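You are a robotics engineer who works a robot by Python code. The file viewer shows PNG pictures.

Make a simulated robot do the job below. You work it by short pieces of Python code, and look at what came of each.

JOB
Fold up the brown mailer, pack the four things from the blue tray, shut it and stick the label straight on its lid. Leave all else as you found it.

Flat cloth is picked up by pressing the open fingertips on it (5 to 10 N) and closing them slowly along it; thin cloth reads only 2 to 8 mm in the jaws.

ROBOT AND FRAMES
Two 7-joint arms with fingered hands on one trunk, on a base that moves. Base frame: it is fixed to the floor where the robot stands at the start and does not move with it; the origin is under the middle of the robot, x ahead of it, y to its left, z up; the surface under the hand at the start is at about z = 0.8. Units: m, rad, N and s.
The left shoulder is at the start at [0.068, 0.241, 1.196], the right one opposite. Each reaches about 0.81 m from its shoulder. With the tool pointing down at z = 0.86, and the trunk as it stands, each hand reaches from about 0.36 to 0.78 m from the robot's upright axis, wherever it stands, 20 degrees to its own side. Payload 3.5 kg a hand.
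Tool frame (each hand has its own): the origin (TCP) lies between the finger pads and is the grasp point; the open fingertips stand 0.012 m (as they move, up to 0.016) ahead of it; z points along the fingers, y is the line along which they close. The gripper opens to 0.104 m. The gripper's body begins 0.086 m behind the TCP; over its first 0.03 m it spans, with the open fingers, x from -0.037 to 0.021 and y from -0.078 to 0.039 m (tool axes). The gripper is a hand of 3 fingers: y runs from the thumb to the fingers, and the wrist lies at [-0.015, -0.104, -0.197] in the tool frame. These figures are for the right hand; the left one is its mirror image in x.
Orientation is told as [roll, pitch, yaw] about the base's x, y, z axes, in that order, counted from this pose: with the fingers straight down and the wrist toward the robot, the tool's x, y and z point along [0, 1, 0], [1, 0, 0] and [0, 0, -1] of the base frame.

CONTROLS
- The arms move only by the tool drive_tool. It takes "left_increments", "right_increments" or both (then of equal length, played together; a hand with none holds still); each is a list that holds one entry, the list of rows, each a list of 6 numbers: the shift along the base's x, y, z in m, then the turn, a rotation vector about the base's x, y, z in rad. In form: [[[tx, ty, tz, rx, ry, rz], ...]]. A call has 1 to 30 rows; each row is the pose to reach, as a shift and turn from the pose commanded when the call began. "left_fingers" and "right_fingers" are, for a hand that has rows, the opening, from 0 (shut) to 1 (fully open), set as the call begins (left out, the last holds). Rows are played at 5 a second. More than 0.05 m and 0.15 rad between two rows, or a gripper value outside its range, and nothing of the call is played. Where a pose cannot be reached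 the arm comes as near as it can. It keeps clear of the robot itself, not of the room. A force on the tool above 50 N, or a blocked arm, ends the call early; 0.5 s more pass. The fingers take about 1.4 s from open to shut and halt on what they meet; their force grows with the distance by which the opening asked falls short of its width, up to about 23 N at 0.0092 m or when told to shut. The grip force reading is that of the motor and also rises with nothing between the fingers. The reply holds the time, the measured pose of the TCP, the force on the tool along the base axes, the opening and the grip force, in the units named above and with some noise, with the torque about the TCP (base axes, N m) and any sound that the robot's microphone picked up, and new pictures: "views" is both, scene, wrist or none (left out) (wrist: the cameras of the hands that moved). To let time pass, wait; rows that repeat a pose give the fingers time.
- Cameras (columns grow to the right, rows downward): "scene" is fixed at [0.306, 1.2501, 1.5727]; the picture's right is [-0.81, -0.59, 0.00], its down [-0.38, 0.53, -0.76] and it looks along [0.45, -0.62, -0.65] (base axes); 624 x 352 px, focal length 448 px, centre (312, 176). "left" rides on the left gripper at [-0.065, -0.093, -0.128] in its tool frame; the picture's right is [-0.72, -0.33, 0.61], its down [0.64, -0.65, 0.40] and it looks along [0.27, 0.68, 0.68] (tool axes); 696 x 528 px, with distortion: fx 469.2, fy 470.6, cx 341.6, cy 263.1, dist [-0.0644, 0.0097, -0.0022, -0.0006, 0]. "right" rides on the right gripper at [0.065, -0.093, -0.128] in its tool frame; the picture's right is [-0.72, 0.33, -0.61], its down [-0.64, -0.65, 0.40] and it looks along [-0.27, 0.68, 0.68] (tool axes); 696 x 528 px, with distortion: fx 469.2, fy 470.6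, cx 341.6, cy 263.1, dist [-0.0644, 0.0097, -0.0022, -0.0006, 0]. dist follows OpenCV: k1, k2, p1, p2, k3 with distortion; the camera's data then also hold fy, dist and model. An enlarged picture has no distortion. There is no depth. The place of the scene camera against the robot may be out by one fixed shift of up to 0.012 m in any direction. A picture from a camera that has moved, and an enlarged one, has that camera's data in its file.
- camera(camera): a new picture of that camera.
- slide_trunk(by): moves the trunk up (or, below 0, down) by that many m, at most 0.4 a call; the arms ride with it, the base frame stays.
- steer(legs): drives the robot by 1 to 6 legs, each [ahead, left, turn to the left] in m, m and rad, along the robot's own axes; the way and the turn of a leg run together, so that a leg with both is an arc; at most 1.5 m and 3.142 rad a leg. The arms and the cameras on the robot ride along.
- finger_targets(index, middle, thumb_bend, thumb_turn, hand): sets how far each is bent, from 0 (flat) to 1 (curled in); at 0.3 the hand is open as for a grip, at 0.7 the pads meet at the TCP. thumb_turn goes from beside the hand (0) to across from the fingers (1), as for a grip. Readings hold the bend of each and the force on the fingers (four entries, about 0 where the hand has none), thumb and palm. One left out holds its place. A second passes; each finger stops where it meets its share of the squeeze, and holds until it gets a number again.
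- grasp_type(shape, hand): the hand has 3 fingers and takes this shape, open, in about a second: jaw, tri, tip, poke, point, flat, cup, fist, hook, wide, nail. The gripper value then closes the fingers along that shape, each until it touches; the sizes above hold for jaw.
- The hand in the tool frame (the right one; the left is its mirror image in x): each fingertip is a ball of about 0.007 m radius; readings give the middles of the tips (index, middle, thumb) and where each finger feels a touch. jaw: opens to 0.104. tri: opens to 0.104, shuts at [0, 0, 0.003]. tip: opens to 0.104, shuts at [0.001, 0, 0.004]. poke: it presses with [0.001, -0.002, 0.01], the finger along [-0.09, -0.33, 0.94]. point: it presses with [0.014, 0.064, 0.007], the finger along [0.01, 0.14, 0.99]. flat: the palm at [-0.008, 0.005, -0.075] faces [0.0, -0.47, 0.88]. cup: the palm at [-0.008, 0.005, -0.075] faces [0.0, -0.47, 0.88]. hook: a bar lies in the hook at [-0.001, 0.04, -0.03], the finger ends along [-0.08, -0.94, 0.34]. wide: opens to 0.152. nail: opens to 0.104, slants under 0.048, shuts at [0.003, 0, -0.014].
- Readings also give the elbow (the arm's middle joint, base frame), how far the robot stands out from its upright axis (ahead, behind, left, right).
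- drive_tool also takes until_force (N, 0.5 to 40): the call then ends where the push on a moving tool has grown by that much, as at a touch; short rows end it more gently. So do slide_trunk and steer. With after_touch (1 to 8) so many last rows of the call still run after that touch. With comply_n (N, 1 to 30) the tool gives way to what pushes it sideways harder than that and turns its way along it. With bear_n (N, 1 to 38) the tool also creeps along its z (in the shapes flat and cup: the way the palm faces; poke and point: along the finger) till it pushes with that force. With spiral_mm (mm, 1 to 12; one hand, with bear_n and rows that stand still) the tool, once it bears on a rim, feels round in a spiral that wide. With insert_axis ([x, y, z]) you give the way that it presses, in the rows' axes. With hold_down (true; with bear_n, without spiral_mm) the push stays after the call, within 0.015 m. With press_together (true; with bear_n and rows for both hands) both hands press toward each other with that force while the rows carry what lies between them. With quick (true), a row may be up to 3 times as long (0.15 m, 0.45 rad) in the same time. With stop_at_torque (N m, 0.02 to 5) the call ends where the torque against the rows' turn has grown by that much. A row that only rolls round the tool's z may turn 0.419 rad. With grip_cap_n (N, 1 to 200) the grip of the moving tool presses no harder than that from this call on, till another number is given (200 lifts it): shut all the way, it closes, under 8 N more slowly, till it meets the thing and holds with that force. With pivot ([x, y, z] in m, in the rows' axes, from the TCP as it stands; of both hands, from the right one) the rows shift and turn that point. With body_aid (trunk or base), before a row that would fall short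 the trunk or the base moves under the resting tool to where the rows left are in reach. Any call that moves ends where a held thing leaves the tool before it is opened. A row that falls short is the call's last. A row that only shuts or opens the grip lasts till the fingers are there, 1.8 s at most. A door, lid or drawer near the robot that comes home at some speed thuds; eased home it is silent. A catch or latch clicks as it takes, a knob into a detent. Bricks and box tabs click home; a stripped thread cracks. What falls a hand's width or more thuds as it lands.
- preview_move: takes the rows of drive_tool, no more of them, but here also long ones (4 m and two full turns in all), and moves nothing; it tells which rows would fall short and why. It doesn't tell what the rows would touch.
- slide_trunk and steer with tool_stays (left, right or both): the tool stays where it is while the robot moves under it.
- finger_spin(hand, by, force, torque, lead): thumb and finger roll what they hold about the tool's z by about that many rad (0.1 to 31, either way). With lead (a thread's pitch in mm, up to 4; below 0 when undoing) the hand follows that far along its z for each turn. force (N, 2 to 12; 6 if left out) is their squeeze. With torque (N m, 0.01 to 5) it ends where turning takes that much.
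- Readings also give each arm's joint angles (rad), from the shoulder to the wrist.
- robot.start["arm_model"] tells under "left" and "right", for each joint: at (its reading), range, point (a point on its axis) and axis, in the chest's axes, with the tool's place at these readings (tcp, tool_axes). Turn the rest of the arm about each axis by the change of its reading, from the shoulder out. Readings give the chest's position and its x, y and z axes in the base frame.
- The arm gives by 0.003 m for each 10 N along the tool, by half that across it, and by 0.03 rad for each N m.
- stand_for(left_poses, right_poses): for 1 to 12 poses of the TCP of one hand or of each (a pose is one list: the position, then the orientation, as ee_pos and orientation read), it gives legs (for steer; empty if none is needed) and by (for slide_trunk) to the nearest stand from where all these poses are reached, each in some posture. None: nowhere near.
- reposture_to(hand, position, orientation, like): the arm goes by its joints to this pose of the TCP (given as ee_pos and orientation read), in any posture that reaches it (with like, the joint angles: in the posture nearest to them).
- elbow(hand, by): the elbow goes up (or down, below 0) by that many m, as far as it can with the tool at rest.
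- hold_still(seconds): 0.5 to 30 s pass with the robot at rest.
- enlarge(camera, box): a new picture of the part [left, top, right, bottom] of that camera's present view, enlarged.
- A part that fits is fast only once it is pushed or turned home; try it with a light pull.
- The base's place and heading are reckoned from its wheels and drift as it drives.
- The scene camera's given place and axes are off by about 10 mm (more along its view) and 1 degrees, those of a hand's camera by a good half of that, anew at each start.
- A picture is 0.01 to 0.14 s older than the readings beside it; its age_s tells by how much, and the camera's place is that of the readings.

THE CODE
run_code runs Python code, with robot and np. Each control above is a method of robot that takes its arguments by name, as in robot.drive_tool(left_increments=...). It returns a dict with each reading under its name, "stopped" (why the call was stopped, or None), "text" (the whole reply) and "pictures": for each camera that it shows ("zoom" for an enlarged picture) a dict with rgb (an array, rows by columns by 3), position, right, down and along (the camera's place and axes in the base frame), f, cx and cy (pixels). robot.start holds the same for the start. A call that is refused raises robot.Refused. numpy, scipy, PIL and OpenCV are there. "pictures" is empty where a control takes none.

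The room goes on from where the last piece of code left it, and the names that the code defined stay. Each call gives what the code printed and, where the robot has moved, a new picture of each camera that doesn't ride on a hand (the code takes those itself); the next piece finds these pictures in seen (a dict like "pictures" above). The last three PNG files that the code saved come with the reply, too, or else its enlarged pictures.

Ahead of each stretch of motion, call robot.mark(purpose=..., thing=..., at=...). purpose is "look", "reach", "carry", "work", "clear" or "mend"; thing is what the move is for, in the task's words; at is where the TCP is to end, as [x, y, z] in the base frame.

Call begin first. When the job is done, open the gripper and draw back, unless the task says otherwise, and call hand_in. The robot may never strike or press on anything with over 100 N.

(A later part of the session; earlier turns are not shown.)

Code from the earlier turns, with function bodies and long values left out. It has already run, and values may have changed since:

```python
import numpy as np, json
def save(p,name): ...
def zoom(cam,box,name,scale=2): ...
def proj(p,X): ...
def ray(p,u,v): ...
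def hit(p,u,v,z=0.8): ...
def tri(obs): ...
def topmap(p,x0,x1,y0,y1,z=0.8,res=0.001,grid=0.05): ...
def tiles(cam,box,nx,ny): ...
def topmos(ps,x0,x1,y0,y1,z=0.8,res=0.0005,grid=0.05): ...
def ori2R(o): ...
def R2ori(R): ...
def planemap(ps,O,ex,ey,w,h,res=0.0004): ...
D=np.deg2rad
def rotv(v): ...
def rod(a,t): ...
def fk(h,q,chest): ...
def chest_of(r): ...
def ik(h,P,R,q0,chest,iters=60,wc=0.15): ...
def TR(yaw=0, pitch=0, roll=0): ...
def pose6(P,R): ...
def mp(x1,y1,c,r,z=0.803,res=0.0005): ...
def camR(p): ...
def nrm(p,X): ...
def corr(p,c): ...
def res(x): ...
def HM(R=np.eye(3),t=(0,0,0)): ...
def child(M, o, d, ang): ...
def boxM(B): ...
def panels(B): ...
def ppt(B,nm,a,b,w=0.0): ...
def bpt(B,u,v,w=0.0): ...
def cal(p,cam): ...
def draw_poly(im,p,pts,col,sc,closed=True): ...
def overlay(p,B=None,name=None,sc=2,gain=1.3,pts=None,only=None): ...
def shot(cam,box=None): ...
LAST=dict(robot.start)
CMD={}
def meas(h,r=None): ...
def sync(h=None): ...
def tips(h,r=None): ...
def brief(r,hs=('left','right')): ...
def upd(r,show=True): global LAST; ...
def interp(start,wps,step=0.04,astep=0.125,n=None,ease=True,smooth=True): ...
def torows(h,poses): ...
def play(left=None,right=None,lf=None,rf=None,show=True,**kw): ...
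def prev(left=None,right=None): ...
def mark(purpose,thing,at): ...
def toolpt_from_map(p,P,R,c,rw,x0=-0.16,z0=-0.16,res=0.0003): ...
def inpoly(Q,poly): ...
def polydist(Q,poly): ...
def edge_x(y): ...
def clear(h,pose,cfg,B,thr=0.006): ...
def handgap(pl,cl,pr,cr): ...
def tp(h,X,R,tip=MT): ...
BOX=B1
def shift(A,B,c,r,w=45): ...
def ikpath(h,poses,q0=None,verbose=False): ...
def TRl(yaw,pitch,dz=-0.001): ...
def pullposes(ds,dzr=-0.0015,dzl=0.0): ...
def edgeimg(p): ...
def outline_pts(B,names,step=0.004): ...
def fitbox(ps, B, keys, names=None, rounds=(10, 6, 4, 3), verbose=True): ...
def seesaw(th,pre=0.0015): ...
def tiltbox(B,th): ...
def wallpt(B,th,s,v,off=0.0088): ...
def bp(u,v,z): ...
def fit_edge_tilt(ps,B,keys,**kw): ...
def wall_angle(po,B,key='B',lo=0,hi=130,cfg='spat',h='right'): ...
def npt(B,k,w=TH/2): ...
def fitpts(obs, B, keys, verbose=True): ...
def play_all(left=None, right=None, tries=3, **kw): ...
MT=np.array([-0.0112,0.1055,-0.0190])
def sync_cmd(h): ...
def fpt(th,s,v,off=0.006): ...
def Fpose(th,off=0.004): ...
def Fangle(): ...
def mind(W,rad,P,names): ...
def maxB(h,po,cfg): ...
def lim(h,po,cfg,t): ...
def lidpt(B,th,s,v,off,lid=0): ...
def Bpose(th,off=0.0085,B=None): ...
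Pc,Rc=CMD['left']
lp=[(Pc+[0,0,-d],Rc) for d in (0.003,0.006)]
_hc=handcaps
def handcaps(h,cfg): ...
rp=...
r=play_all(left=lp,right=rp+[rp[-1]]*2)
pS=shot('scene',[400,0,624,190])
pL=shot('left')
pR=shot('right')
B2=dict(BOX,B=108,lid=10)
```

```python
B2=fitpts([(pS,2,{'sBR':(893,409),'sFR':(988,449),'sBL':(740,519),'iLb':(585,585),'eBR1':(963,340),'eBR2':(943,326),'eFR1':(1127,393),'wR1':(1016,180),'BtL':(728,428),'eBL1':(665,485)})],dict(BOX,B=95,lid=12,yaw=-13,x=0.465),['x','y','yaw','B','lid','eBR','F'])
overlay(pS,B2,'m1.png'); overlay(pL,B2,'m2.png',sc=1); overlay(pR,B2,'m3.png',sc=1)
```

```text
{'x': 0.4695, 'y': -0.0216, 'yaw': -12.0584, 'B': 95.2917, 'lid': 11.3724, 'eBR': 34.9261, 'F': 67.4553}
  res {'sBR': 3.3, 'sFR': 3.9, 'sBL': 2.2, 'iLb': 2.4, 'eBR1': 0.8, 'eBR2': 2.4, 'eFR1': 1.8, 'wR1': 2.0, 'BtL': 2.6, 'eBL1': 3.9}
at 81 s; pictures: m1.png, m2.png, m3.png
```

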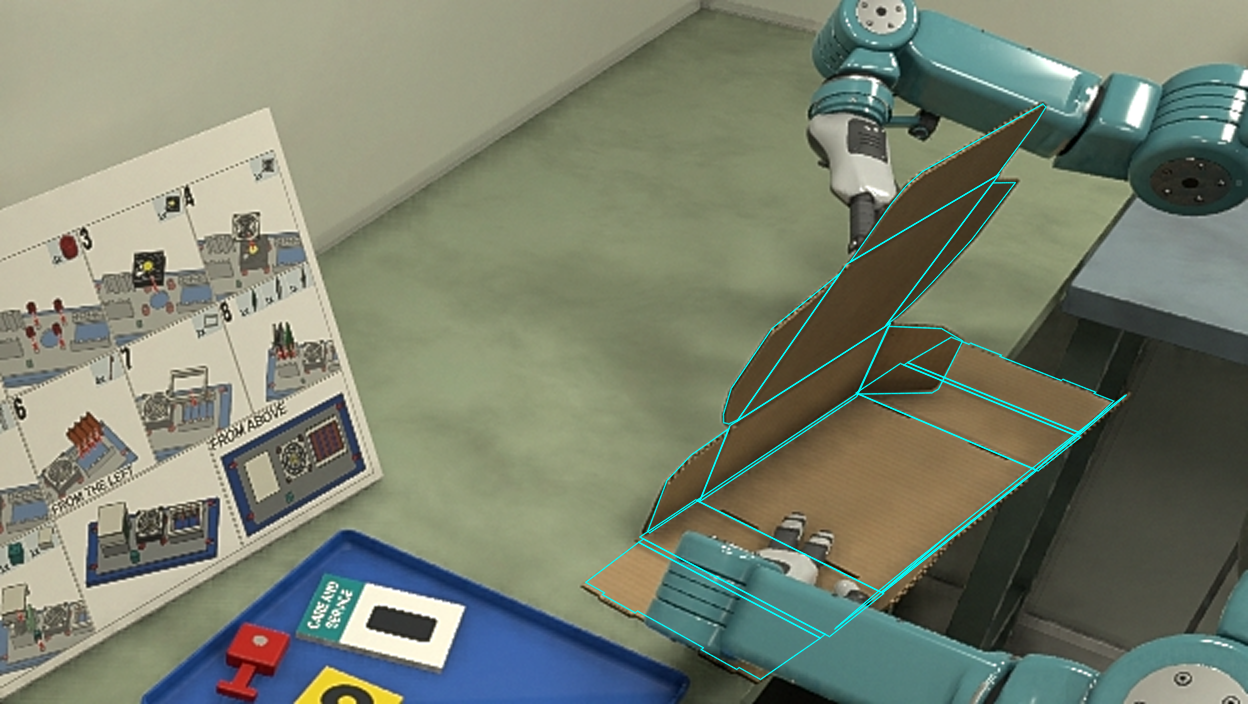

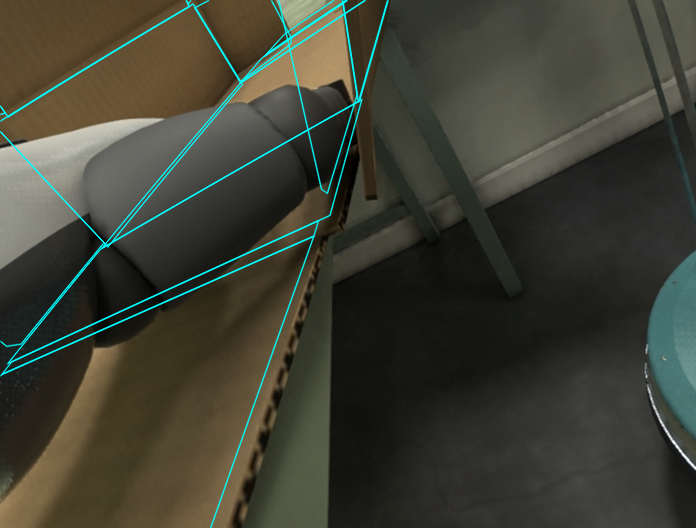

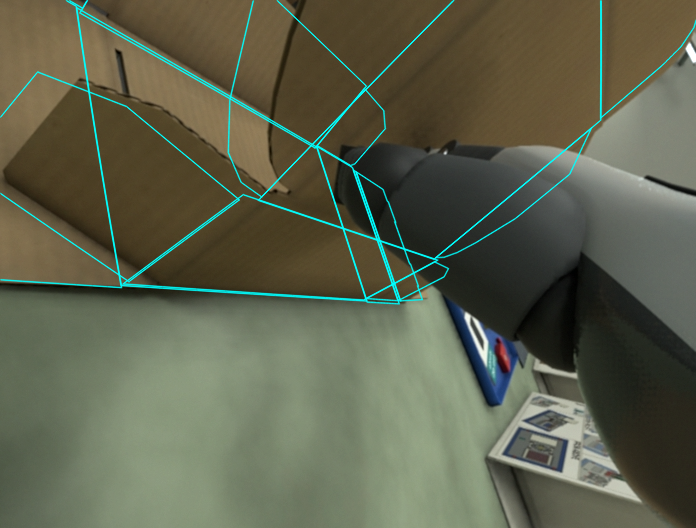

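```python
B2=fitpts([(pS,2,{'sBR':(893,409),'sFR':(988,449),'sBL':(740,519),'iLb':(585,585),'eBR1':(963,340),'eBR2':(943,326),'eFR1':(1127,393),'wR1':(1016,180),'BtL':(728,428),'eBL1':(665,485)}),(pR,1,{'sBR':(122,72),'eBR1':(82,80),'cBR':(150,287)})],B2,['x','y','yaw','B','lid','eBR','F'])
BOX.update({k:B2[k] for k in ('x','y','yaw','B','lid','eBR')})
def armclear(h,po,B,q0=None):
    q,e,m,pts=ik(h,po[0],po[1],q0 if q0 is not None else LAST[h+'_joint angles'],chest_of(LAST),iters=40)
    W=pts[3]+(pts[5]-pts[3])*np.linspace(0,1,12)[:,None]; P=panels(B); best=(9,'')
    for k,(M,poly) in P.items():
        d=(polydist((W-M[:3,3])@M[:3,:3],poly)-0.05).min(); best=min(best,(round(d,3),k))
    return 'err %.3f m %.2f'%(e,m),best,np.round(pts[3],2)
print(np.linalg.inv(boxM(BOX))@np.r_[tips('right')[0],1],[np.linalg.inv(boxM(BOX))@np.r_[t,1] for t in tips('left')],LAST['right_elbow'])
planB=[(90,0.125,-0.02,132,14,-18,8),(93,0.12,0.055,130,14,-18,9),(105,0.115,0.06,128,14,-17,11),(120,0.115,0.055,122,11,-12,11),(135,0.11,0.045,114,6,-7,9),(150,0.105,0.03,105,0,-2,8)]
for th in (90,93,100,108,120,135,150):
    po,ld=Bpose(th); Bx=dict(BOX,B=th,lid=ld,eBR=35 if th<110 else 15); print(th,clear('right',po,'spat',Bx,0.012),armclear('right',po,Bx),clear('left',meas('left'),'spat',Bx,0.004))
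```

```text
{'x': 0.469, 'y': -0.02, 'yaw': -11.7999, 'B': 93.8848, 'lid': 13.9262, 'eBR': 37.2656, 'F': 67.2422}
  res {'sBR': 65.1, 'sFR': 4.5, 'sBL': 2.1, 'iLb': 1.1, 'eBR1': 10.6, 'eBR2': 3.4, 'eFR1': 2.4, 'wR1': 3.2, 'BtL': 2.0, 'eBL1': 3.0, 'cBR': 10.3}
[ 0.0644 -0.0575  0.1214  1.    ] [array([-0.018 ,  0.1052,  0.0059,  1.    ]), array([0.0072, 0.1012, 0.0067, 1.    ]), array([-0.0646,  0.1582,  0.0106,  1.    ])] [0.3633, -0.3507, 1.0035]
90 ['lid/index2- 0'] ('err 0.000 m 0.44', (np.float64(0.061), 'wR'), array([ 0.37, -0.36,  1.02])) ['base/middle1+ -7', 'eFL/thumb1+ -11', 'sL/index1+ -7', 'tL/thumb1+ 1', 'iL/thumb0+ 1', 'TABLE/index2 -7']
93 ['lid/index2- 0'] ('err 0.000 m 0.53', (np.float64(0.014), 'wR'), array([ 0.38, -0.31,  1.01])) ['base/middle1+ -7', 'eFL/thumb1+ -11', 'sL/index1+ -7', 'tL/thumb1+ 1', 'iL/thumb0+ 1', 'TABLE/index2 -7']
100 ['lid/index2- -0'] ('err 0.000 m 0.55', (np.float64(0.022), 'wR'), array([ 0.37, -0.31,  1.  ])) ['base/middle1+ -7', 'eFL/thumb1+ -11', 'sL/index1+ -7', 'tL/thumb1+ 1', 'iL/thumb0+ 1', 'TABLE/index2 -7']
108 ['lid/index2- -0'] ('err 0.000 m 0.57', (np.float64(0.034), 'wR'), array([ 0.36, -0.32,  0.99])) ['base/middle1+ -7', 'eFL/thumb1+ -11', 'sL/index1+ -7', 'tL/thumb1+ 1', 'iL/thumb0+ 1', 'TABLE/index2 -7']
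120 ['lid/index2- -0'] ('err 0.000 m 0.57', (np.float64(0.054), 'wR'), array([ 0.34, -0.33,  0.98])) ['base/middle1+ -7', 'eFL/thumb1+ -11', 'sL/index1+ -7', 'tL/thumb1+ 1', 'iL/thumb0+ 1', 'TABLE/index2 -7']
135 ['lid/index2- -0'] ('err 0.000 m 0.57', (np.float64(0.079), 'wR'), array([ 0.32, -0.35,  0.96])) ['base/middle1+ -7', 'eFL/thumb1+ -11', 'sL/index1+ -7', 'tL/thumb1+ 1', 'iL/thumb0+ 1', 'TABLE/index2 -7']
150 ['lid/index2- -0'] ('err 0.000 m 0.55', (np.float64(0.108), 'wR'), array([ 0.3 , -0.37,  0.96])) ['base/middle1+ -7', 'eFL/thumb1+ -11', 'sL/index1+ -7', 'tL/thumb1+ 1', 'iL/thumb0+ 1', 'TABLE/index2 -7']
at 81 s; pictures: none, as the robot has not moved
```

```python
BOX.update(x=0.470,y=-0.018,yaw=-12.0)
rw=[Bpose(t)[0] for t in (90,93)]
rp=interp(CMD['right'],rw,step=0.025)+interp(rw[-1],[Bpose(t)[0] for t in (100,106,112)],step=0.012)
prev(right=rp)
mark('mend','brown mailer',rp[-1][0])
r=play(right=rp+[rp[-1]]*2); print(tips('left'),tips('right'),r['right_fingertips'],r['right_elbow'])
pS=shot('scene',[400,0,624,190]); pL=shot('left'); pR=shot('right')
B2=dict(BOX,B=105,lid=16)
overlay(pS,B2,'m1.png'); overlay(pL,B2,'m2.png',sc=1); overlay(pR,B2,'m3.png',sc=1)
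```

```text
every row is in reach
right fingertips at the last pose, as now bent (base frame): [[0.521, 0.032, 0.908], [0.535, 0.051, 0.914], [0.516, -0.029, 0.909]]
t 84.0 stopped: None [('left_mean force', [-1.63, 0.34, 20.53]), ('right_mean force', [5.0, -1.45, 3.15])]
  extra: ['left_touch: [[-0.0156, 0.1011, -0.0285], [0.0092, 0.115, -0.0296], [-0.0587, 0.0158, -0.0507]]', 'right_touch: [[0.0102, 0.1011, -0.0198], -, -]', "right joints allow a turn about the tool's z of: [1.745, -2.094]"]
  left [0.464, 0.1752, 0.7464] [-11.8 -16.2 -79.5] F [0.3, -1.2, 19.2] T [-1.82, -0.38, -0.04] w 0.0564 g 9.3 ff [9.9, 9.7, 0.0, 0.1, 0.8, 0.1]
  right [0.5698, -0.0417, 0.8748] [-14.7 -13.3 112.6] F [4.7, -1.2, 3.4] T [0.31, 0.35, -0.33] w 0.0486 g 3.3 ff [5.8, 0.1, 0.1, 0.0, 0.0, 0.0]
[[0.4707 0.0867 0.8086]
 [0.4971 0.0767 0.8096]
 [0.4374 0.1495 0.8128]] [[ 0.527   0.0335  0.9149]
 [ 0.5379  0.051   0.9188]
 [ 0.5186 -0.0293  0.9135]] [[0.0054, 0.0928, -0.0214], [-0.0111, 0.1054, -0.0181], [0.0334, 0.0392, -0.0403]] [0.3509, -0.3179, 0.9815]
at 84 s; pictures: scene, m1.png, m2.png, m3.png
```

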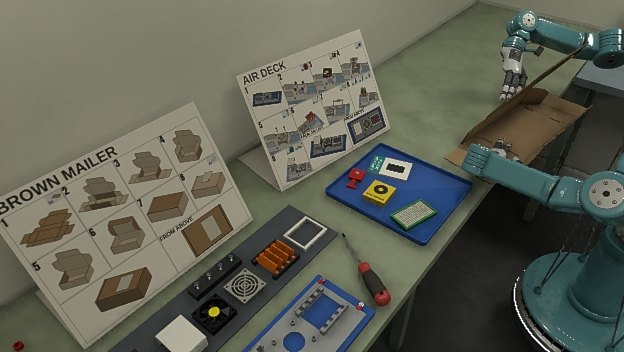

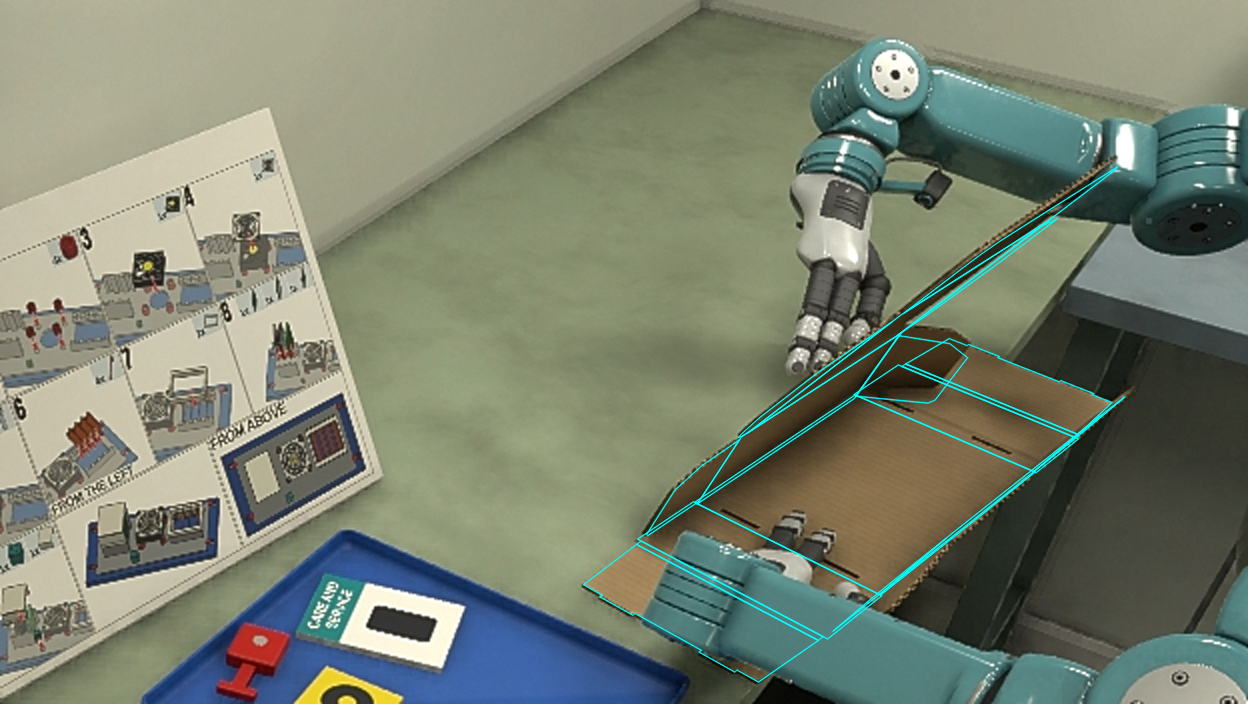

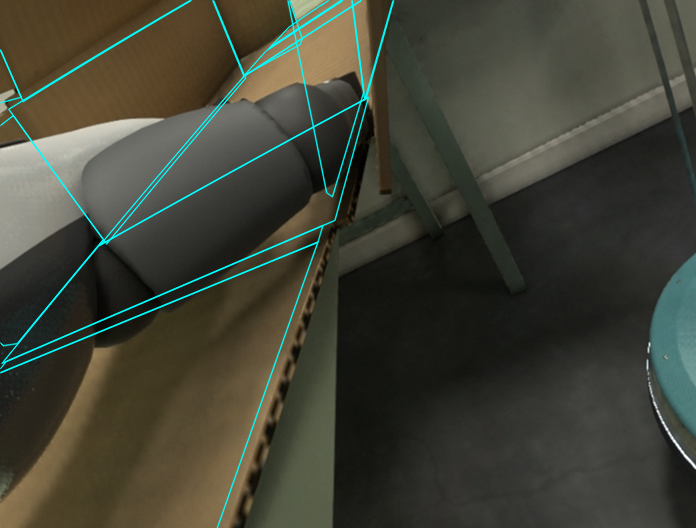

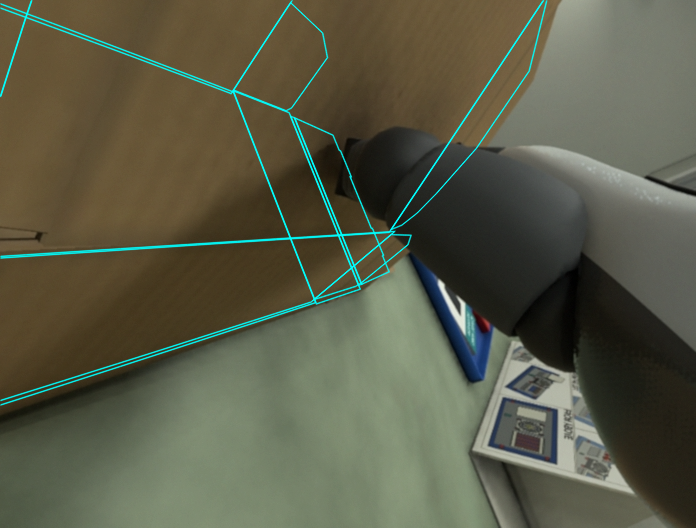

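```python
planB=[(112,0.110,0.062,126,13,-15,12),(122,0.100,0.065,122,10,-12,11),(135,0.098,0.06,114,5,-7,9),(150,0.098,0.04,105,0,-2,8)]
rp=interp(CMD['right'],[Bpose(t)[0] for t in (117,122,128)],step=0.008)
r=play(right=rp+[rp[-1]]*2); print(tips('left'),tips('right'),r['right_fingertips'],r['right_elbow'])
pS=shot('scene',[430,20,624,190]); pL=shot('left'); pR=shot('right')
B2=dict(BOX,B=122,lid=14,eBR=25)
overlay(pS,B2,'m1.png'); overlay(pL,None,'m2.png',sc=1); overlay(pR,B2,'m3.png',sc=1)
```

```text
t 85.0 stopped: stopped in row 3 (left hand): the held thing left the tool; the commanded pose is now the measured one []
  extra: ['left_touch: [[-0.0096, 0.097, -0.0219], [0.0098, 0.1095, -0.021], -]', 'right_touch: [[0.0119, 0.1005, -0.0201], -, -]', "right joints allow a turn about the tool's z of: [1.745, -2.094]", 'stopped in row 3 (left hand): the held thing left the tool; the commanded pose is now the measured one']
  left [0.4633, 0.1715, 0.7519] [-10.7 -18.6 -80.8] F [0.5, 0.0, 11.7] T [-0.93, -0.17, 0.05] w 0.0516 g 5.3 ff [5.6, 5.4, 0.0, 0.0, 0.0, 0.0]
  right [0.5692, -0.0401, 0.8731] [-14.  -14.2 111.8] F [2.5, -2.3, 2.5] T [0.27, 0.24, -0.13] w 0.048 g 1.8 ff [4.1, 0.0, 0.0, 0.0, 0.0, 0.0]
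[[0.4716 0.0884 0.8091]
 [0.4926 0.0774 0.8099]
 [0.4407 0.1469 0.8154]] [[ 0.5254  0.0342  0.9138]
 [ 0.5391  0.0526  0.9185]
 [ 0.5169 -0.0273  0.9114]] [[0.0082, 0.0926, -0.0212], [-0.0111, 0.1054, -0.0181], [0.0354, 0.0397, -0.0392]] [0.3528, -0.3168, 0.9789]
at 85 s; pictures: scene, m1.png, m2.png, m3.png
```

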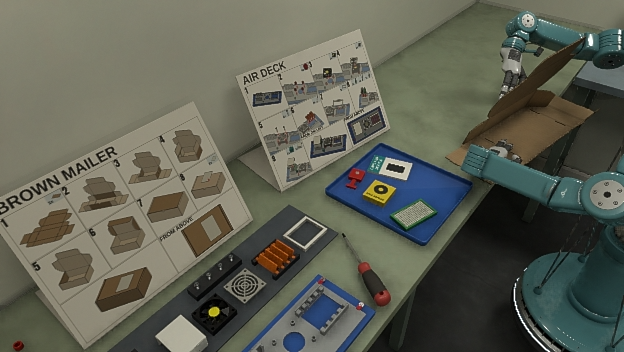

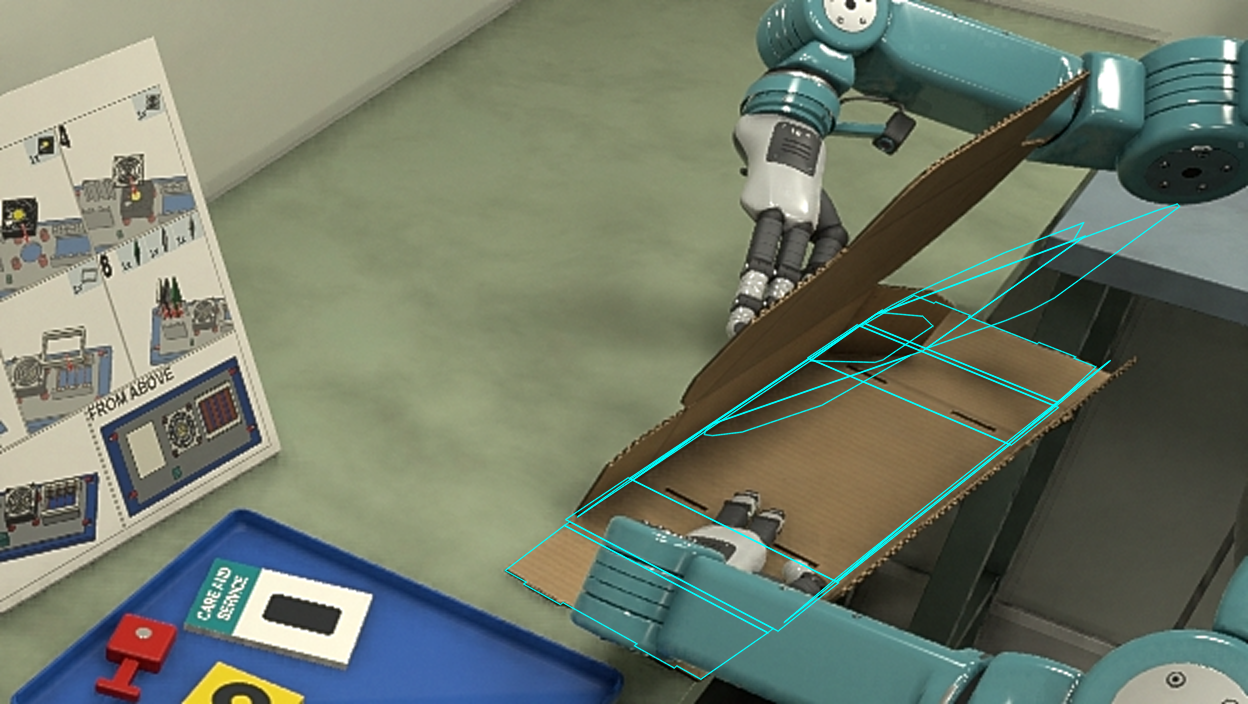

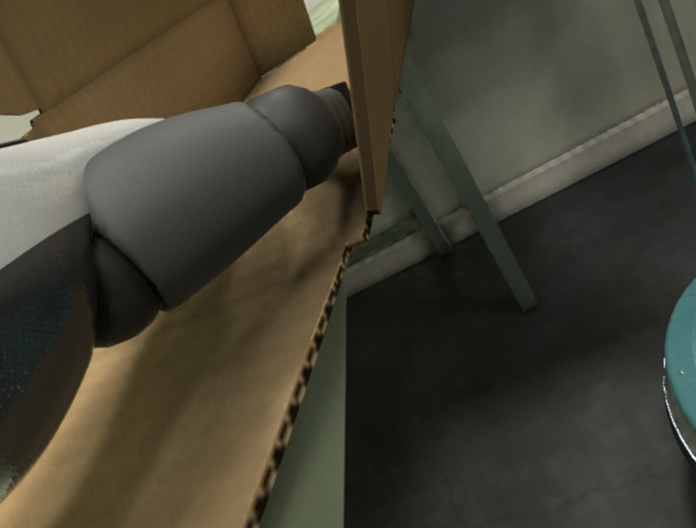

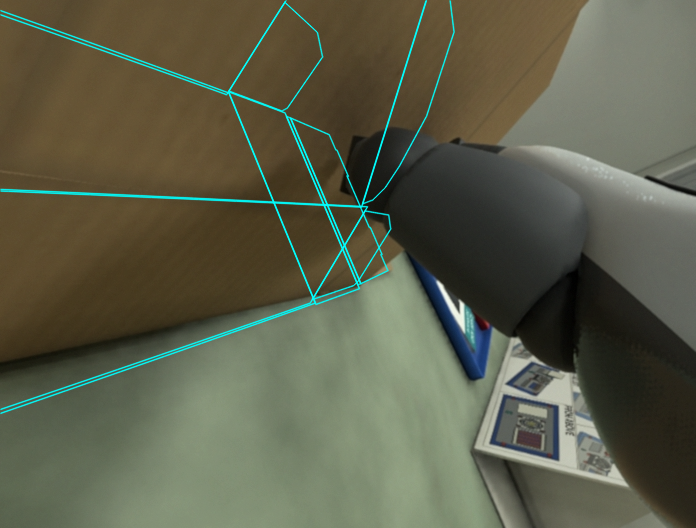

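```python
B2=fitpts([(pS,2,{'sBR':(868,374),'sFR':(973,421),'sBL':(687,499),'eBR1':(953,303),'eBR2':(932,289),'eFR1':(1133,357),'wR1':(1047,141),'BtL':(686,406),'eBL1':(607,469),'flapR':(1086,72)}),(pL,1,{'sLf':(369,239),'eBR3':(316,38),'cBR':(262,78),'BtL':(40,110)})],dict(BOX,B=100,lid=14,tilt=2,roll=-2),['x','y','z','yaw','tilt','roll','B','lid','eBR','F'])
overlay(pS,B2,'m1.png'); overlay(pL,B2,'m2.png',sc=1); overlay(pR,B2,'m3.png',sc=1)
print([np.linalg.inv(boxM(B2))@np.r_[t,1] for t in tips('left')],np.linalg.inv(boxM(B2))@np.r_[tips('right')[0],1])
```

```text
{'x': 0.4616, 'y': -0.021, 'z': 0.8035, 'yaw': -13.6508, 'tilt': 0.6005, 'roll': -2.4935, 'B': 102.64, 'lid': 11.7157, 'eBR': 35.3278, 'F': 67.3327}
  res {'sBR': 1.2, 'sFR': 2.0, 'sBL': 1.8, 'eBR1': 1.6, 'eBR2': 1.1, 'eFR1': 0.8, 'wR1': 5.6, 'BtL': 9.3, 'eBL1': 1.7, 'flapR': 1.2, 'sLf': 1.7, 'eBR3': 4.6, 'cBR': 5.3}
[array([-0.0161,  0.1082,  0.0105,  1.    ]), array([0.0069, 0.1025, 0.0108, 1.    ]), array([-0.0598,  0.1575,  0.0194,  1.    ])] [0.0501 0.0638 0.1126 1.    ]
at 85 s; pictures: m1.png, m2.png, m3.png
```

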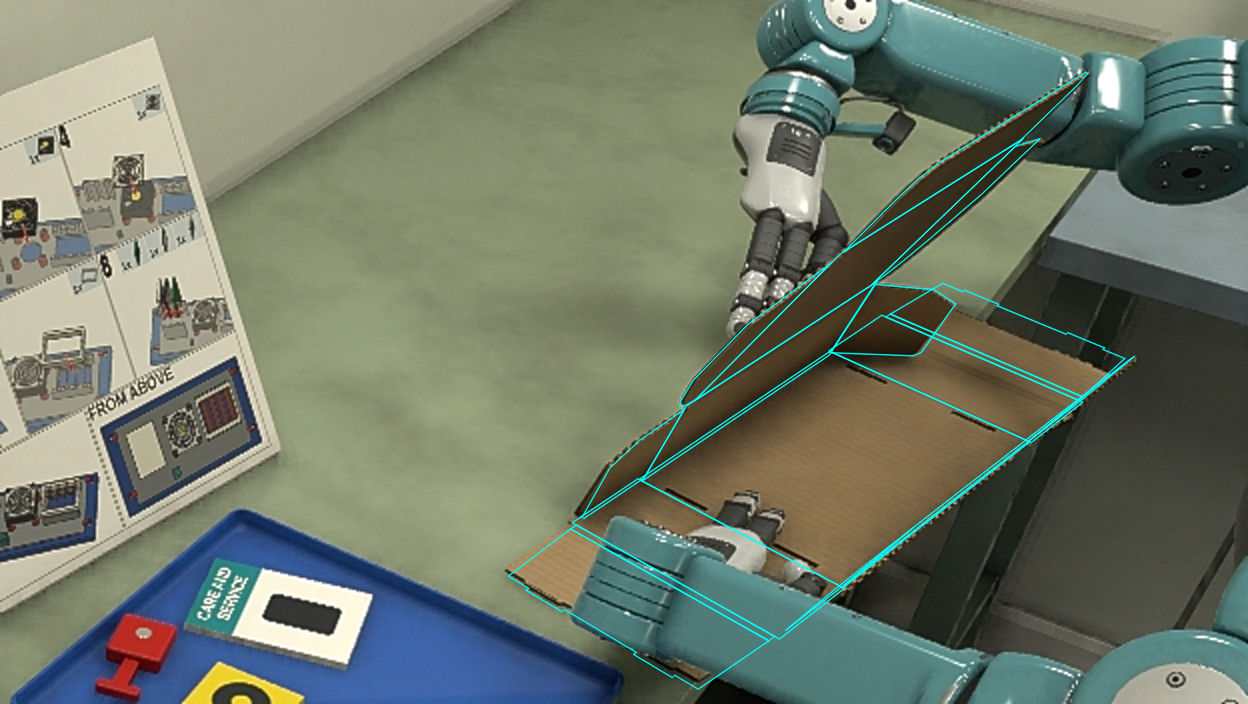

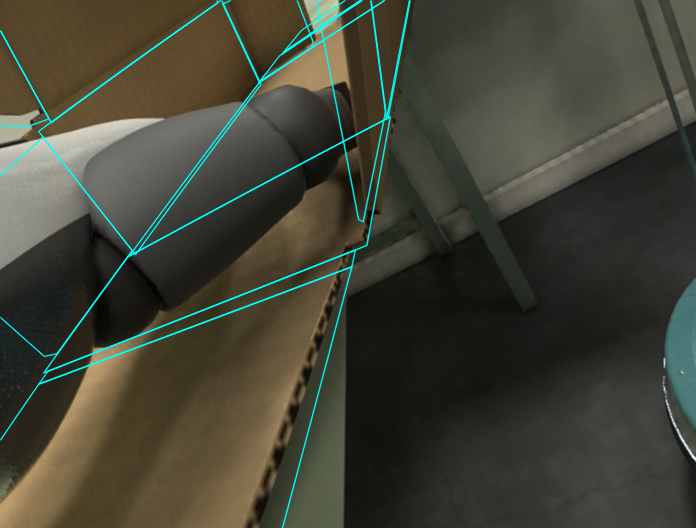

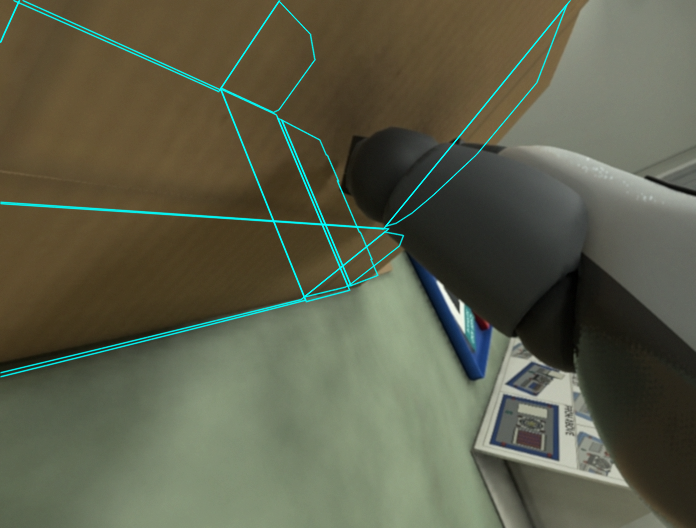

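```python
BOX.update(x=0.4620,y=-0.0205,yaw=-13.6,B=103,lid=12,eBR=35)
U=boxM(BOX)[:3,0]; V=boxM(BOX)[:3,1]
print(sync_cmd('left'),sync_cmd('right'))
Pc,Rc=CMD['left']; tipL=MT*[-1,1,1]; Xc=Pc+Rc@tipL
Rn=TR(-92,13,-10); tgt=(Xc+0.012*U-0.004*V-Rn@tipL,Rn)
lp=interp(CMD['left'],[tgt],n=4,ease=False); lp+=[lp[-1]]*5
mark('mend','brown mailer',tgt[0])
try: r=play(left=lp,bear_n=24,hold_down=True,insert_axis=[0,0,-1])
except robot.Refused as e:
    print('refused',e); r=play(left=lp,bear_n=24,hold_down=True)
print(tips('left'),tips('right'))
pS=shot('scene',[430,20,624,190]); pL=shot('left')
overlay(pS,BOX,'m1.png'); overlay(pL,BOX,'m2.png',sc=1)
```

```text
[-0.0048  0.0034 -0.0072] [-0.0008  0.0003 -0.0023]
t 87.5 stopped: None [('left_mean force', [-7.5, 5.59, 21.43]), ('right_mean force', [3.6, -2.05, 2.23])]
  extra: ['left_still pressing with: 24', 'left_touch: [[-0.0096, 0.0974, -0.0247], [0.013, 0.1119, -0.0227], -]', 'right_touch: [[0.013, 0.101, -0.0183], -, -]', "left joints allow a turn about the tool's z of: [1.745, -2.967]"]
  left [0.4893, 0.172, 0.749] [ -8.9 -17.8 -93.9] F [-11.0, 7.3, 24.2] T [-2.55, -0.55, -0.95] w 0.0513 g 11.9 ff [11.9, 11.9, 0.1, 0.0, 0.0, 0.1]
  right [0.568, -0.0396, 0.8725] [-14.2 -13.9 111.9] F [3.7, -2.1, 2.4] T [0.26, 0.25, -0.16] w 0.0475 g 2.1 ff [4.5, 0.1, 0.0, 0.0, 0.1, 0.1]
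[[0.4769 0.0875 0.8067]
 [0.4981 0.0719 0.8068]
 [0.4586 0.1514 0.8115]] [[ 0.524   0.035   0.9116]
 [ 0.5375  0.0532  0.9175]
 [ 0.5158 -0.0265  0.9123]]
at 88 s; pictures: scene, m1.png, m2.png
```

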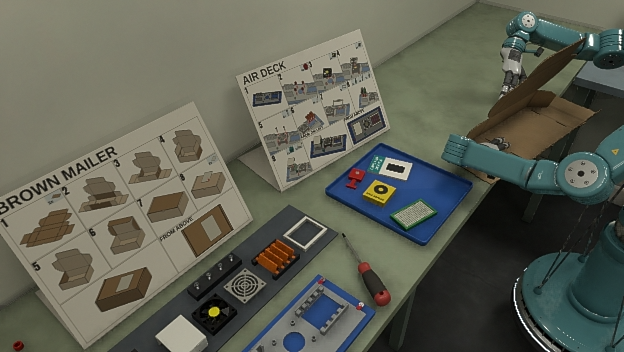

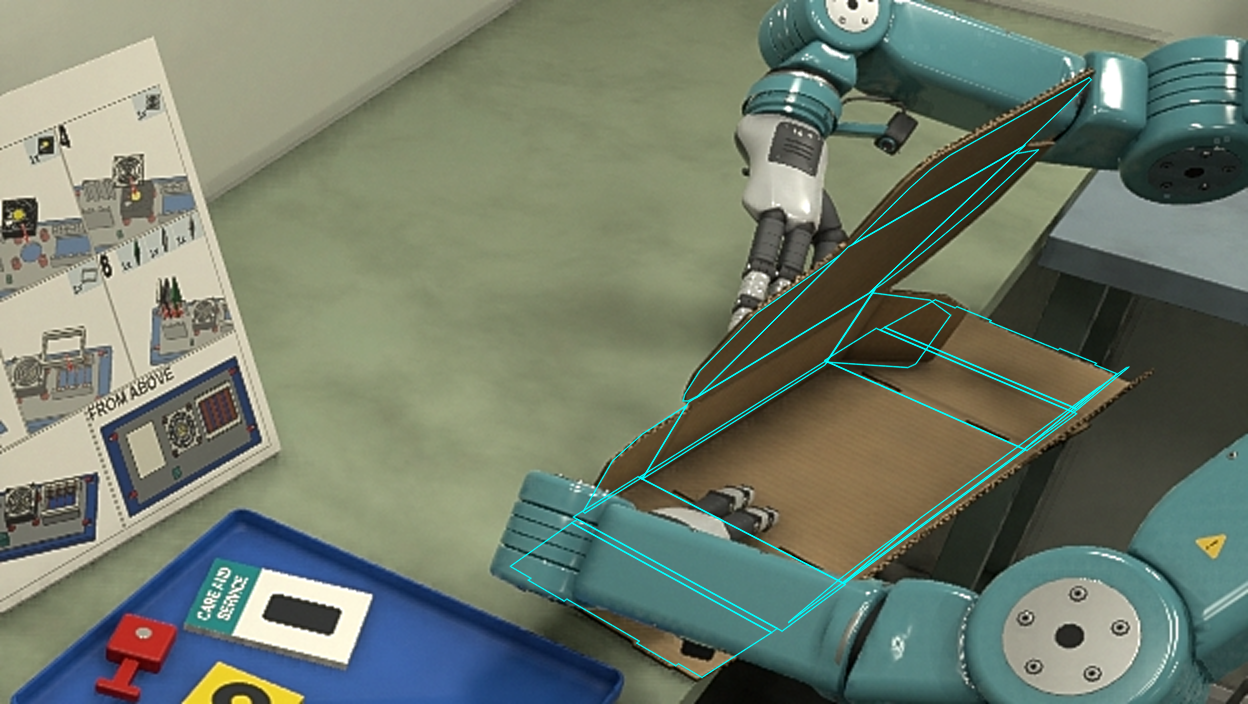

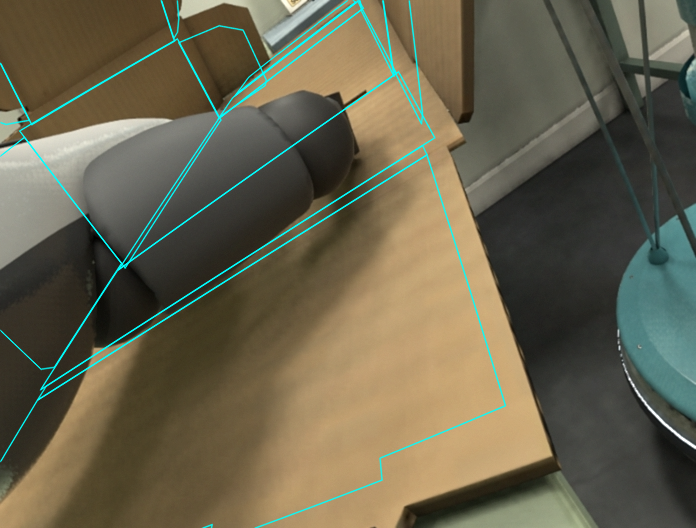

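```python
BOX.update(x=0.455,y=-0.018,yaw=-14.5)
sync_cmd('right')
planB=[(30,0.135,-0.142,80,10,0,0),(45,0.135,-0.135,92,12,-4,2),(60,0.135,-0.11,112,14,-12,4),(75,0.13,-0.06,124,15,-16,6),(90,0.12,0.0,128,14,-17,8),(100,0.118,0.05,127,14,-16,10)]
rw=[Bpose(t)[0] for t in (95,85,75,65,55,45,36)]
last=rw[-1]; U=boxM(BOX)[:3,0]; V=boxM(BOX)[:3,1]
rw+=[(last[0]+[0.002,0,-0.02]-0.02*V,last[1]),(last[0]+[0,0,-0.015]-0.075*V,last[1])]
rp=interp(CMD['right'],rw,step=0.025)
print(len(rp),ikpath('right',rp))
for t in (95,85,75,65,55,45): po,ld=Bpose(t); print(t,clear('right',po,'spat',dict(BOX,B=t,lid=ld),0.004))
prev(right=rp)
```

```text
18 ('err 0.0000 margin 0.57 elbow z 0.986', array([ 0.61,  0.9 , -0.5 ,  1.32,  1.78, -1.18, -1.33]))
95 ['lid/index2- -0']
85 ['lid/index2- 0']
75 ['lid/index2- 0', 'wR/thumb2- 2']
65 ['lid/index2- -0', 'wR/thumb2- -6']
55 ['lid/index2- 3', 'wR/index0+ -9']
45 ['wR/middle0- -8']
every row is in reach
right fingertips at the last pose, as now bent (base frame): [[0.593, -0.275, 0.859], [0.615, -0.27, 0.86], [0.548, -0.318, 0.869]]
at 88 s; pictures: scene
```

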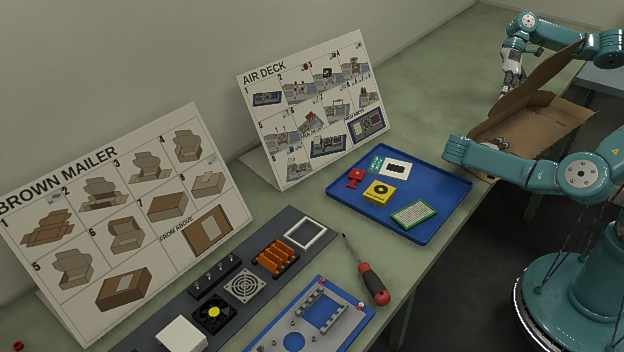

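```python
planB=[(30,0.135,-0.155,95,12,-4,0),(45,0.135,-0.152,105,14,-8,2),(56,0.135,-0.145,118,15,-14,3),(66,0.135,-0.115,128,17,-20,4),(76,0.13,-0.06,131,17,-20,6),(90,0.12,0.0,129,14,-17,8),(100,0.118,0.05,127,14,-16,10)]
for t in (85,75,65,55,45): po,ld=Bpose(t); print(t,clear('right',po,'spat',dict(BOX,B=t,lid=ld),0.004))
rw=[Bpose(t)[0] for t in (95,85,75,65,55,45,36)]; last=rw[-1]
rw+=[(last[0]+[0.002,0,-0.015]-0.025*V,last[1]),(last[0]+[-0.01,0,-0.005]-0.07*V,TR(76,12))]
rp=interp(CMD['right'],rw,step=0.025); print(len(rp),ikpath('right',rp))
mark('mend','brown mailer',rp[-1][0])
r=play_all(right=rp)
pS=shot('scene',[400,20,624,190]); pL=shot('left'); pR=shot('right')
B2=fitbox([pS],dict(BOX,B=36,lid=3,eBR=35),['B'],rounds=(30,15))
B2=fitbox([pS],B2,['x','y','yaw','B','lid'],rounds=(12,8,4,3))
overlay(pS,B2,'m1.png'); overlay(pL,B2,'m2.png',sc=1)
```

```text
85 ['lid/index2- 0']
75 ['lid/index2- 0']
65 ['lid/index2- 3', 'wR/index2- 0']
55 ['wR/index1- -1']
45 ['wR/index1- -6']
18 ('err 0.0000 margin 0.50 elbow z 0.987', array([ 0.78,  0.87, -0.62,  1.11,  1.87, -1.32, -1.49]))
t 92.4 stopped: None []
  extra: ['left_still pressing with: 24', 'left_touch: [[-0.0105, 0.1003, -0.0265], [0.0132, 0.1131, -0.0264], -]', "right joints allow a turn about the tool's z of: [4.712, -1.571]"]
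  left [0.4917, 0.1729, 0.7455] [ -9.3 -17.2 -92.8] F [-7.6, 5.3, 22.7] T [-2.32, -0.42, -0.66] w 0.0542 g 10.8 ff [11.9, 10.5, 0.0, 0.0, 0.0, 0.1]
  right [0.5799, -0.3705, 0.8293] [  0.2 -12.1  75.9] F [0.4, 0.7, 0.0] T [-0.01, 0.01, -0.03] w 0.0462 g 0.0 ff [0.0, 0.1, 0.0, 0.1, 0.0, 0.0]
{'B': 43.6308} n [348] med 3.79
{'x': 0.4595, 'y': -0.0155, 'yaw': -17.1087, 'B': 41.7875, 'lid': 4.3992} n [284] med 0.66
at 92 s; pictures: scene, m1.png, m2.png
```

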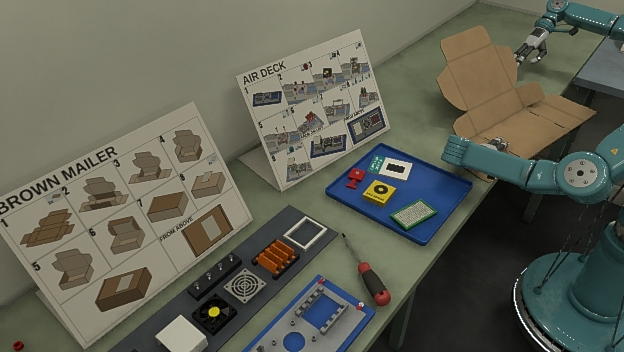

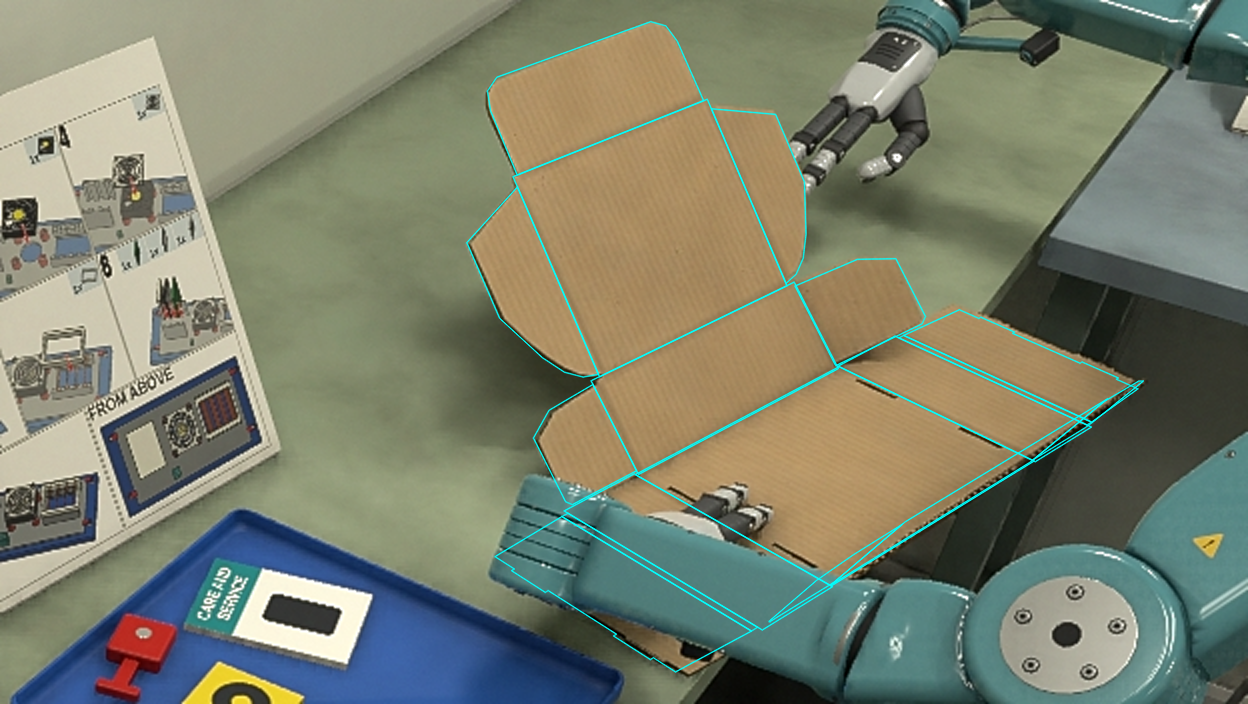

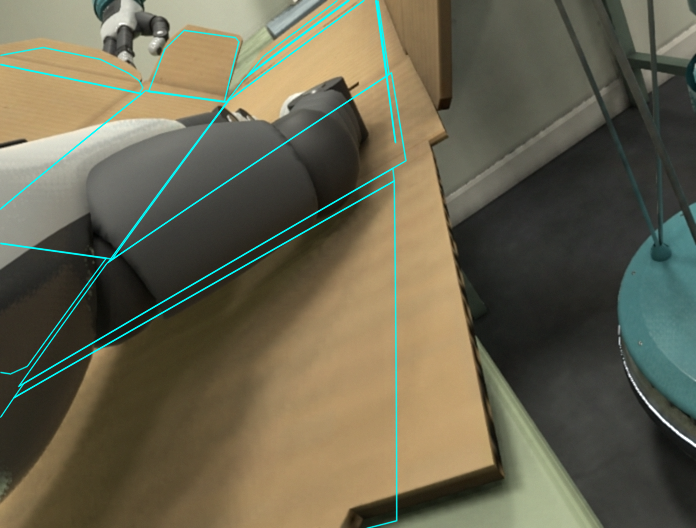

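```python
B3=fitpts([(pS,2,{'sBR':(876,388),'sFR':(979,437),'sFL':(794,555),'eBR1':(896,258),'eBR2':(858,258),'wR1':(778,113),'wL1':(471,243),'BtL':(596,380),'eBL1':(538,437),'iRb':(953,305),'lidL':(514,177)}),(pL,1,{'sLf':(442,137),'iLf':(497,467),'eBR1':(212,25),'cBR':(227,102)})],B2,['x','y','yaw','B','lid','eBR'])
def simpush(B,cu,cv,path):
    # quasi-static: the contact point follows 'path'; friction on the corners that lie on the bench
    B=dict(B); S=np.array([(u,v) for u in (-0.08,0.0,0.08,0.08) for v in (-0.12,0.12)]+[(u,v) for u in (-0.075,0.075) for v in (-0.2,0.2,-0.27,0.27)]); 
    wt=np.r_[0.5,0.5,0.5,0.5,1.6,1.6,1.6,1.6,np.full(8,0.3)]
    for X in path:
        M=boxM(B); Wd=S@M[:2,:2].T+M[:2,3]; Wd[:,0]=np.maximum(Wd[:,0],edge_x(Wd[:,1])); c=M[:2,:2]@[cu,cv]+M[:2,3]; d=X[:2]-c
        f=lambda w:(wt*np.linalg.norm(d+w*np.c_[-(Wd-c)[:,1],(Wd-c)[:,0]],axis=1)).sum()
        ws=np.linspace(-0.05,0.05,401); w=ws[np.argmin([f(a) for a in ws])]
        B['yaw']+=np.rad2deg(w); Rn=rod([0,0,1],D(B['yaw']))[:2,:2]; B['x'],B['y']=X[:2]-Rn@[cu,cv]
    return {k:round(float(B[k]),4) for k in ('x','y','yaw')}
BOX.update({k:B3[k] for k in ('x','y','yaw','B','lid','eBR')})
Bg=dict(BOX,x=0.500,y=-0.028,yaw=-2.5)
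for cv in (-0.09,-0.115,-0.14):
    a=bpt(BOX,-0.087,cv); b=bpt(Bg,-0.087,cv); print(cv,a,b,simpush(BOX,-0.087,cv,[a+(b-a)*t for t in np.linspace(0,1,25)[1:]]))
```

```text
{'x': 0.458, 'y': -0.0166, 'yaw': -15.8625, 'B': 44.346, 'lid': 1.8496, 'eBR': 38.1012}
  res {'sBR': 0.7, 'sFR': 1.2, 'sFL': 0.5, 'eBR1': 27.5, 'eBR2': 0.7, 'wR1': 4.0, 'wL1': 1.1, 'BtL': 1.4, 'eBL1': 3.0, 'iRb': 1.5, 'lidL': 1.5, 'sLf': 4.2, 'iLf': 4.3, 'cBR': 1.6}
-0.09 [ 0.3498 -0.0794  0.801 ] [ 0.4092 -0.1141  0.801 ] {'x': 0.5019, 'y': -0.0301, 'yaw': -3.7874}
-0.115 [ 0.3429 -0.1035  0.801 ] [ 0.4081 -0.1391  0.801 ] {'x': 0.501, 'y': -0.0288, 'yaw': -3.0139}
-0.14 [ 0.3361 -0.1275  0.801 ] [ 0.407  -0.1641  0.801 ] {'x': 0.4997, 'y': -0.0278, 'yaw': -2.3836}
at 92 s; pictures: none, as the robot has not moved
```

```python
sync_cmd('left'); sync('right')
def Bmix(A,B,t): return dict(A,**{k:A[k]+(B[k]-A[k])*t for k in ('x','y','yaw')})
def holdL(B,u=0.012,v=0.098,dz=0.0): return tp('left',bpt(B,u,v,0.0085+dz),TR(-82+B['yaw'],12,-10),MT)
cv=-0.128
def pushR(B,du=0.0): return tp('right',bpt(B,-0.096+du,cv,0.012),TR(50,18),MT)
Pc,Rc=CMD['left']
rw=[tp('right',[0.52,-0.33,0.875],TR(70,14)),tp('right',[0.38,-0.29,0.875],TR(62,16)),tp('right',[0.295,-0.21,0.845],TR(53,18)),pushR(BOX,-0.03),pushR(BOX,-0.008)]
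rp=interp(CMD['right'],rw)
lp=interp(CMD['left'],[(Pc+[0,0,0.03],Rc),holdL(BOX,dz=0.025)],n=6)
print(len(rp),ikpath('right',rp),[c for c in [clear('right',p,'spat',BOX,0.008) for p in rp]],clear('left',lp[-1],'spat',BOX,0.015))
ts=np.linspace(0,1,9)[1:]
rp2=[pushR(BOX,-0.002)]+[pushR(Bmix(BOX,Bg,t)) for t in ts]; lp2=[holdL(BOX,dz=0.025)]+[holdL(Bmix(BOX,Bg,t),dz=0.025) for t in ts]
print(clear('right',rp2[-1],'spat',Bg,0.01),ikpath('right',rp+rp2)); prev(right=rp+rp2)
```

```text
16 ('err 0.0000 margin 0.17 elbow z 1.010', array([-0.88,  0.02,  0.15,  2.33,  1.13, -0.95, -1.43])) [[], [], [], [], [], [], [], [], [], [], [], [], [], [], [], []] []
['F/middle2- 4', 'eFR/middle2- 1'] ('err 0.0000 margin 0.17 elbow z 0.964', array([-0.62,  0.23,  0.18,  2.24,  1.15, -0.96, -1.17]))
every row is in reach
right fingertips at the last pose, as now bent (base frame): [[0.375, -0.146, 0.811], [0.4, -0.152, 0.812], [0.321, -0.175, 0.814]]
at 92 s; pictures: scene
```

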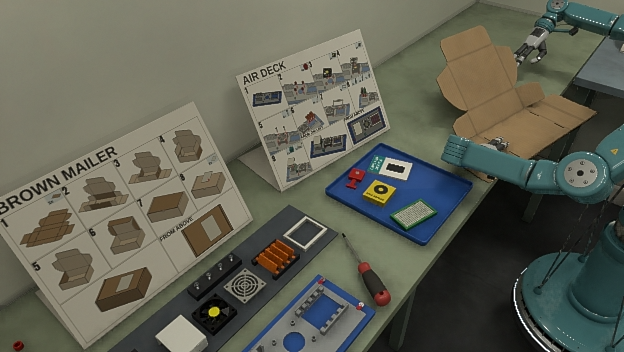

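```python
mark('mend','brown mailer',rp2[-1][0])
r=play_all(left=lp,right=rp); print(CMD['left'][0]-meas('left')[0],np.rad2deg(R2ori(CMD['left'][1]))); sync('left')
r=play_all(left=lp2,right=rp2)
pS=shot('scene',[400,20,624,190]); pL=shot('left'); pR=shot('right')
B2=fitbox([pS],Bg,['x','y','yaw','B','lid'],rounds=(15,8,4,3))
overlay(pS,B2,'m1.png'); overlay(pL,B2,'m2.png',sc=1)
```

```text
t 96.1 stopped: None []
  extra: ["left joints allow a turn about the tool's z of: [1.92, -2.618]", "right joints allow a turn about the tool's z of: [0.698, -3.142]"]
  left [0.4964, 0.1746, 0.797] [-10.3 -12.5 -98.1] F [0.2, 0.3, -0.1] T [-0.02, -0.01, 0.01] w 0.0509 g 0.1 ff [0.1, 0.0, 0.1, 0.1, 0.0, 0.1]
  right [0.2566, -0.1772, 0.7615] [ -0.1 -18.2  50.3] F [0.1, 0.1, -0.8] T [0.02, -0.04, -0.01] w 0.0467 g 0.0 ff [0.0, 0.1, 0.0, 0.0, 0.0, 0.0]
[-0.0006  0.0005 -0.0008] [-10.     -12.     -97.8625]
t 98.8 stopped: None []
  extra: ["left joints allow a turn about the tool's z of: [2.269, -2.443]", "right joints allow a turn about the tool's z of: [0.698, -4.538]"]
  left [0.4924, 0.1671, 0.7964] [-10.2 -11.6 -84.4] F [-0.2, 1.0, -0.2] T [0.02, 0.02, 0.0] w 0.0515 g 0.2 ff [0.0, 0.0, 0.0, 0.0, 0.1, 0.0]
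  right [0.3314, -0.217, 0.7616] [ -0.2 -18.2  50.3] F [0.0, 0.0, 0.0] T [0.0, -0.01, -0.01] w 0.0463 g 0.3 ff [0.1, 0.1, 0.0, 0.1, 0.1, 0.0]
{'x': 0.4958, 'y': -0.0342, 'yaw': -2.4058, 'B': 39.7814, 'lid': 3.9273} n [288] med 0.72
at 99 s; pictures: scene, m1.png, m2.png
```

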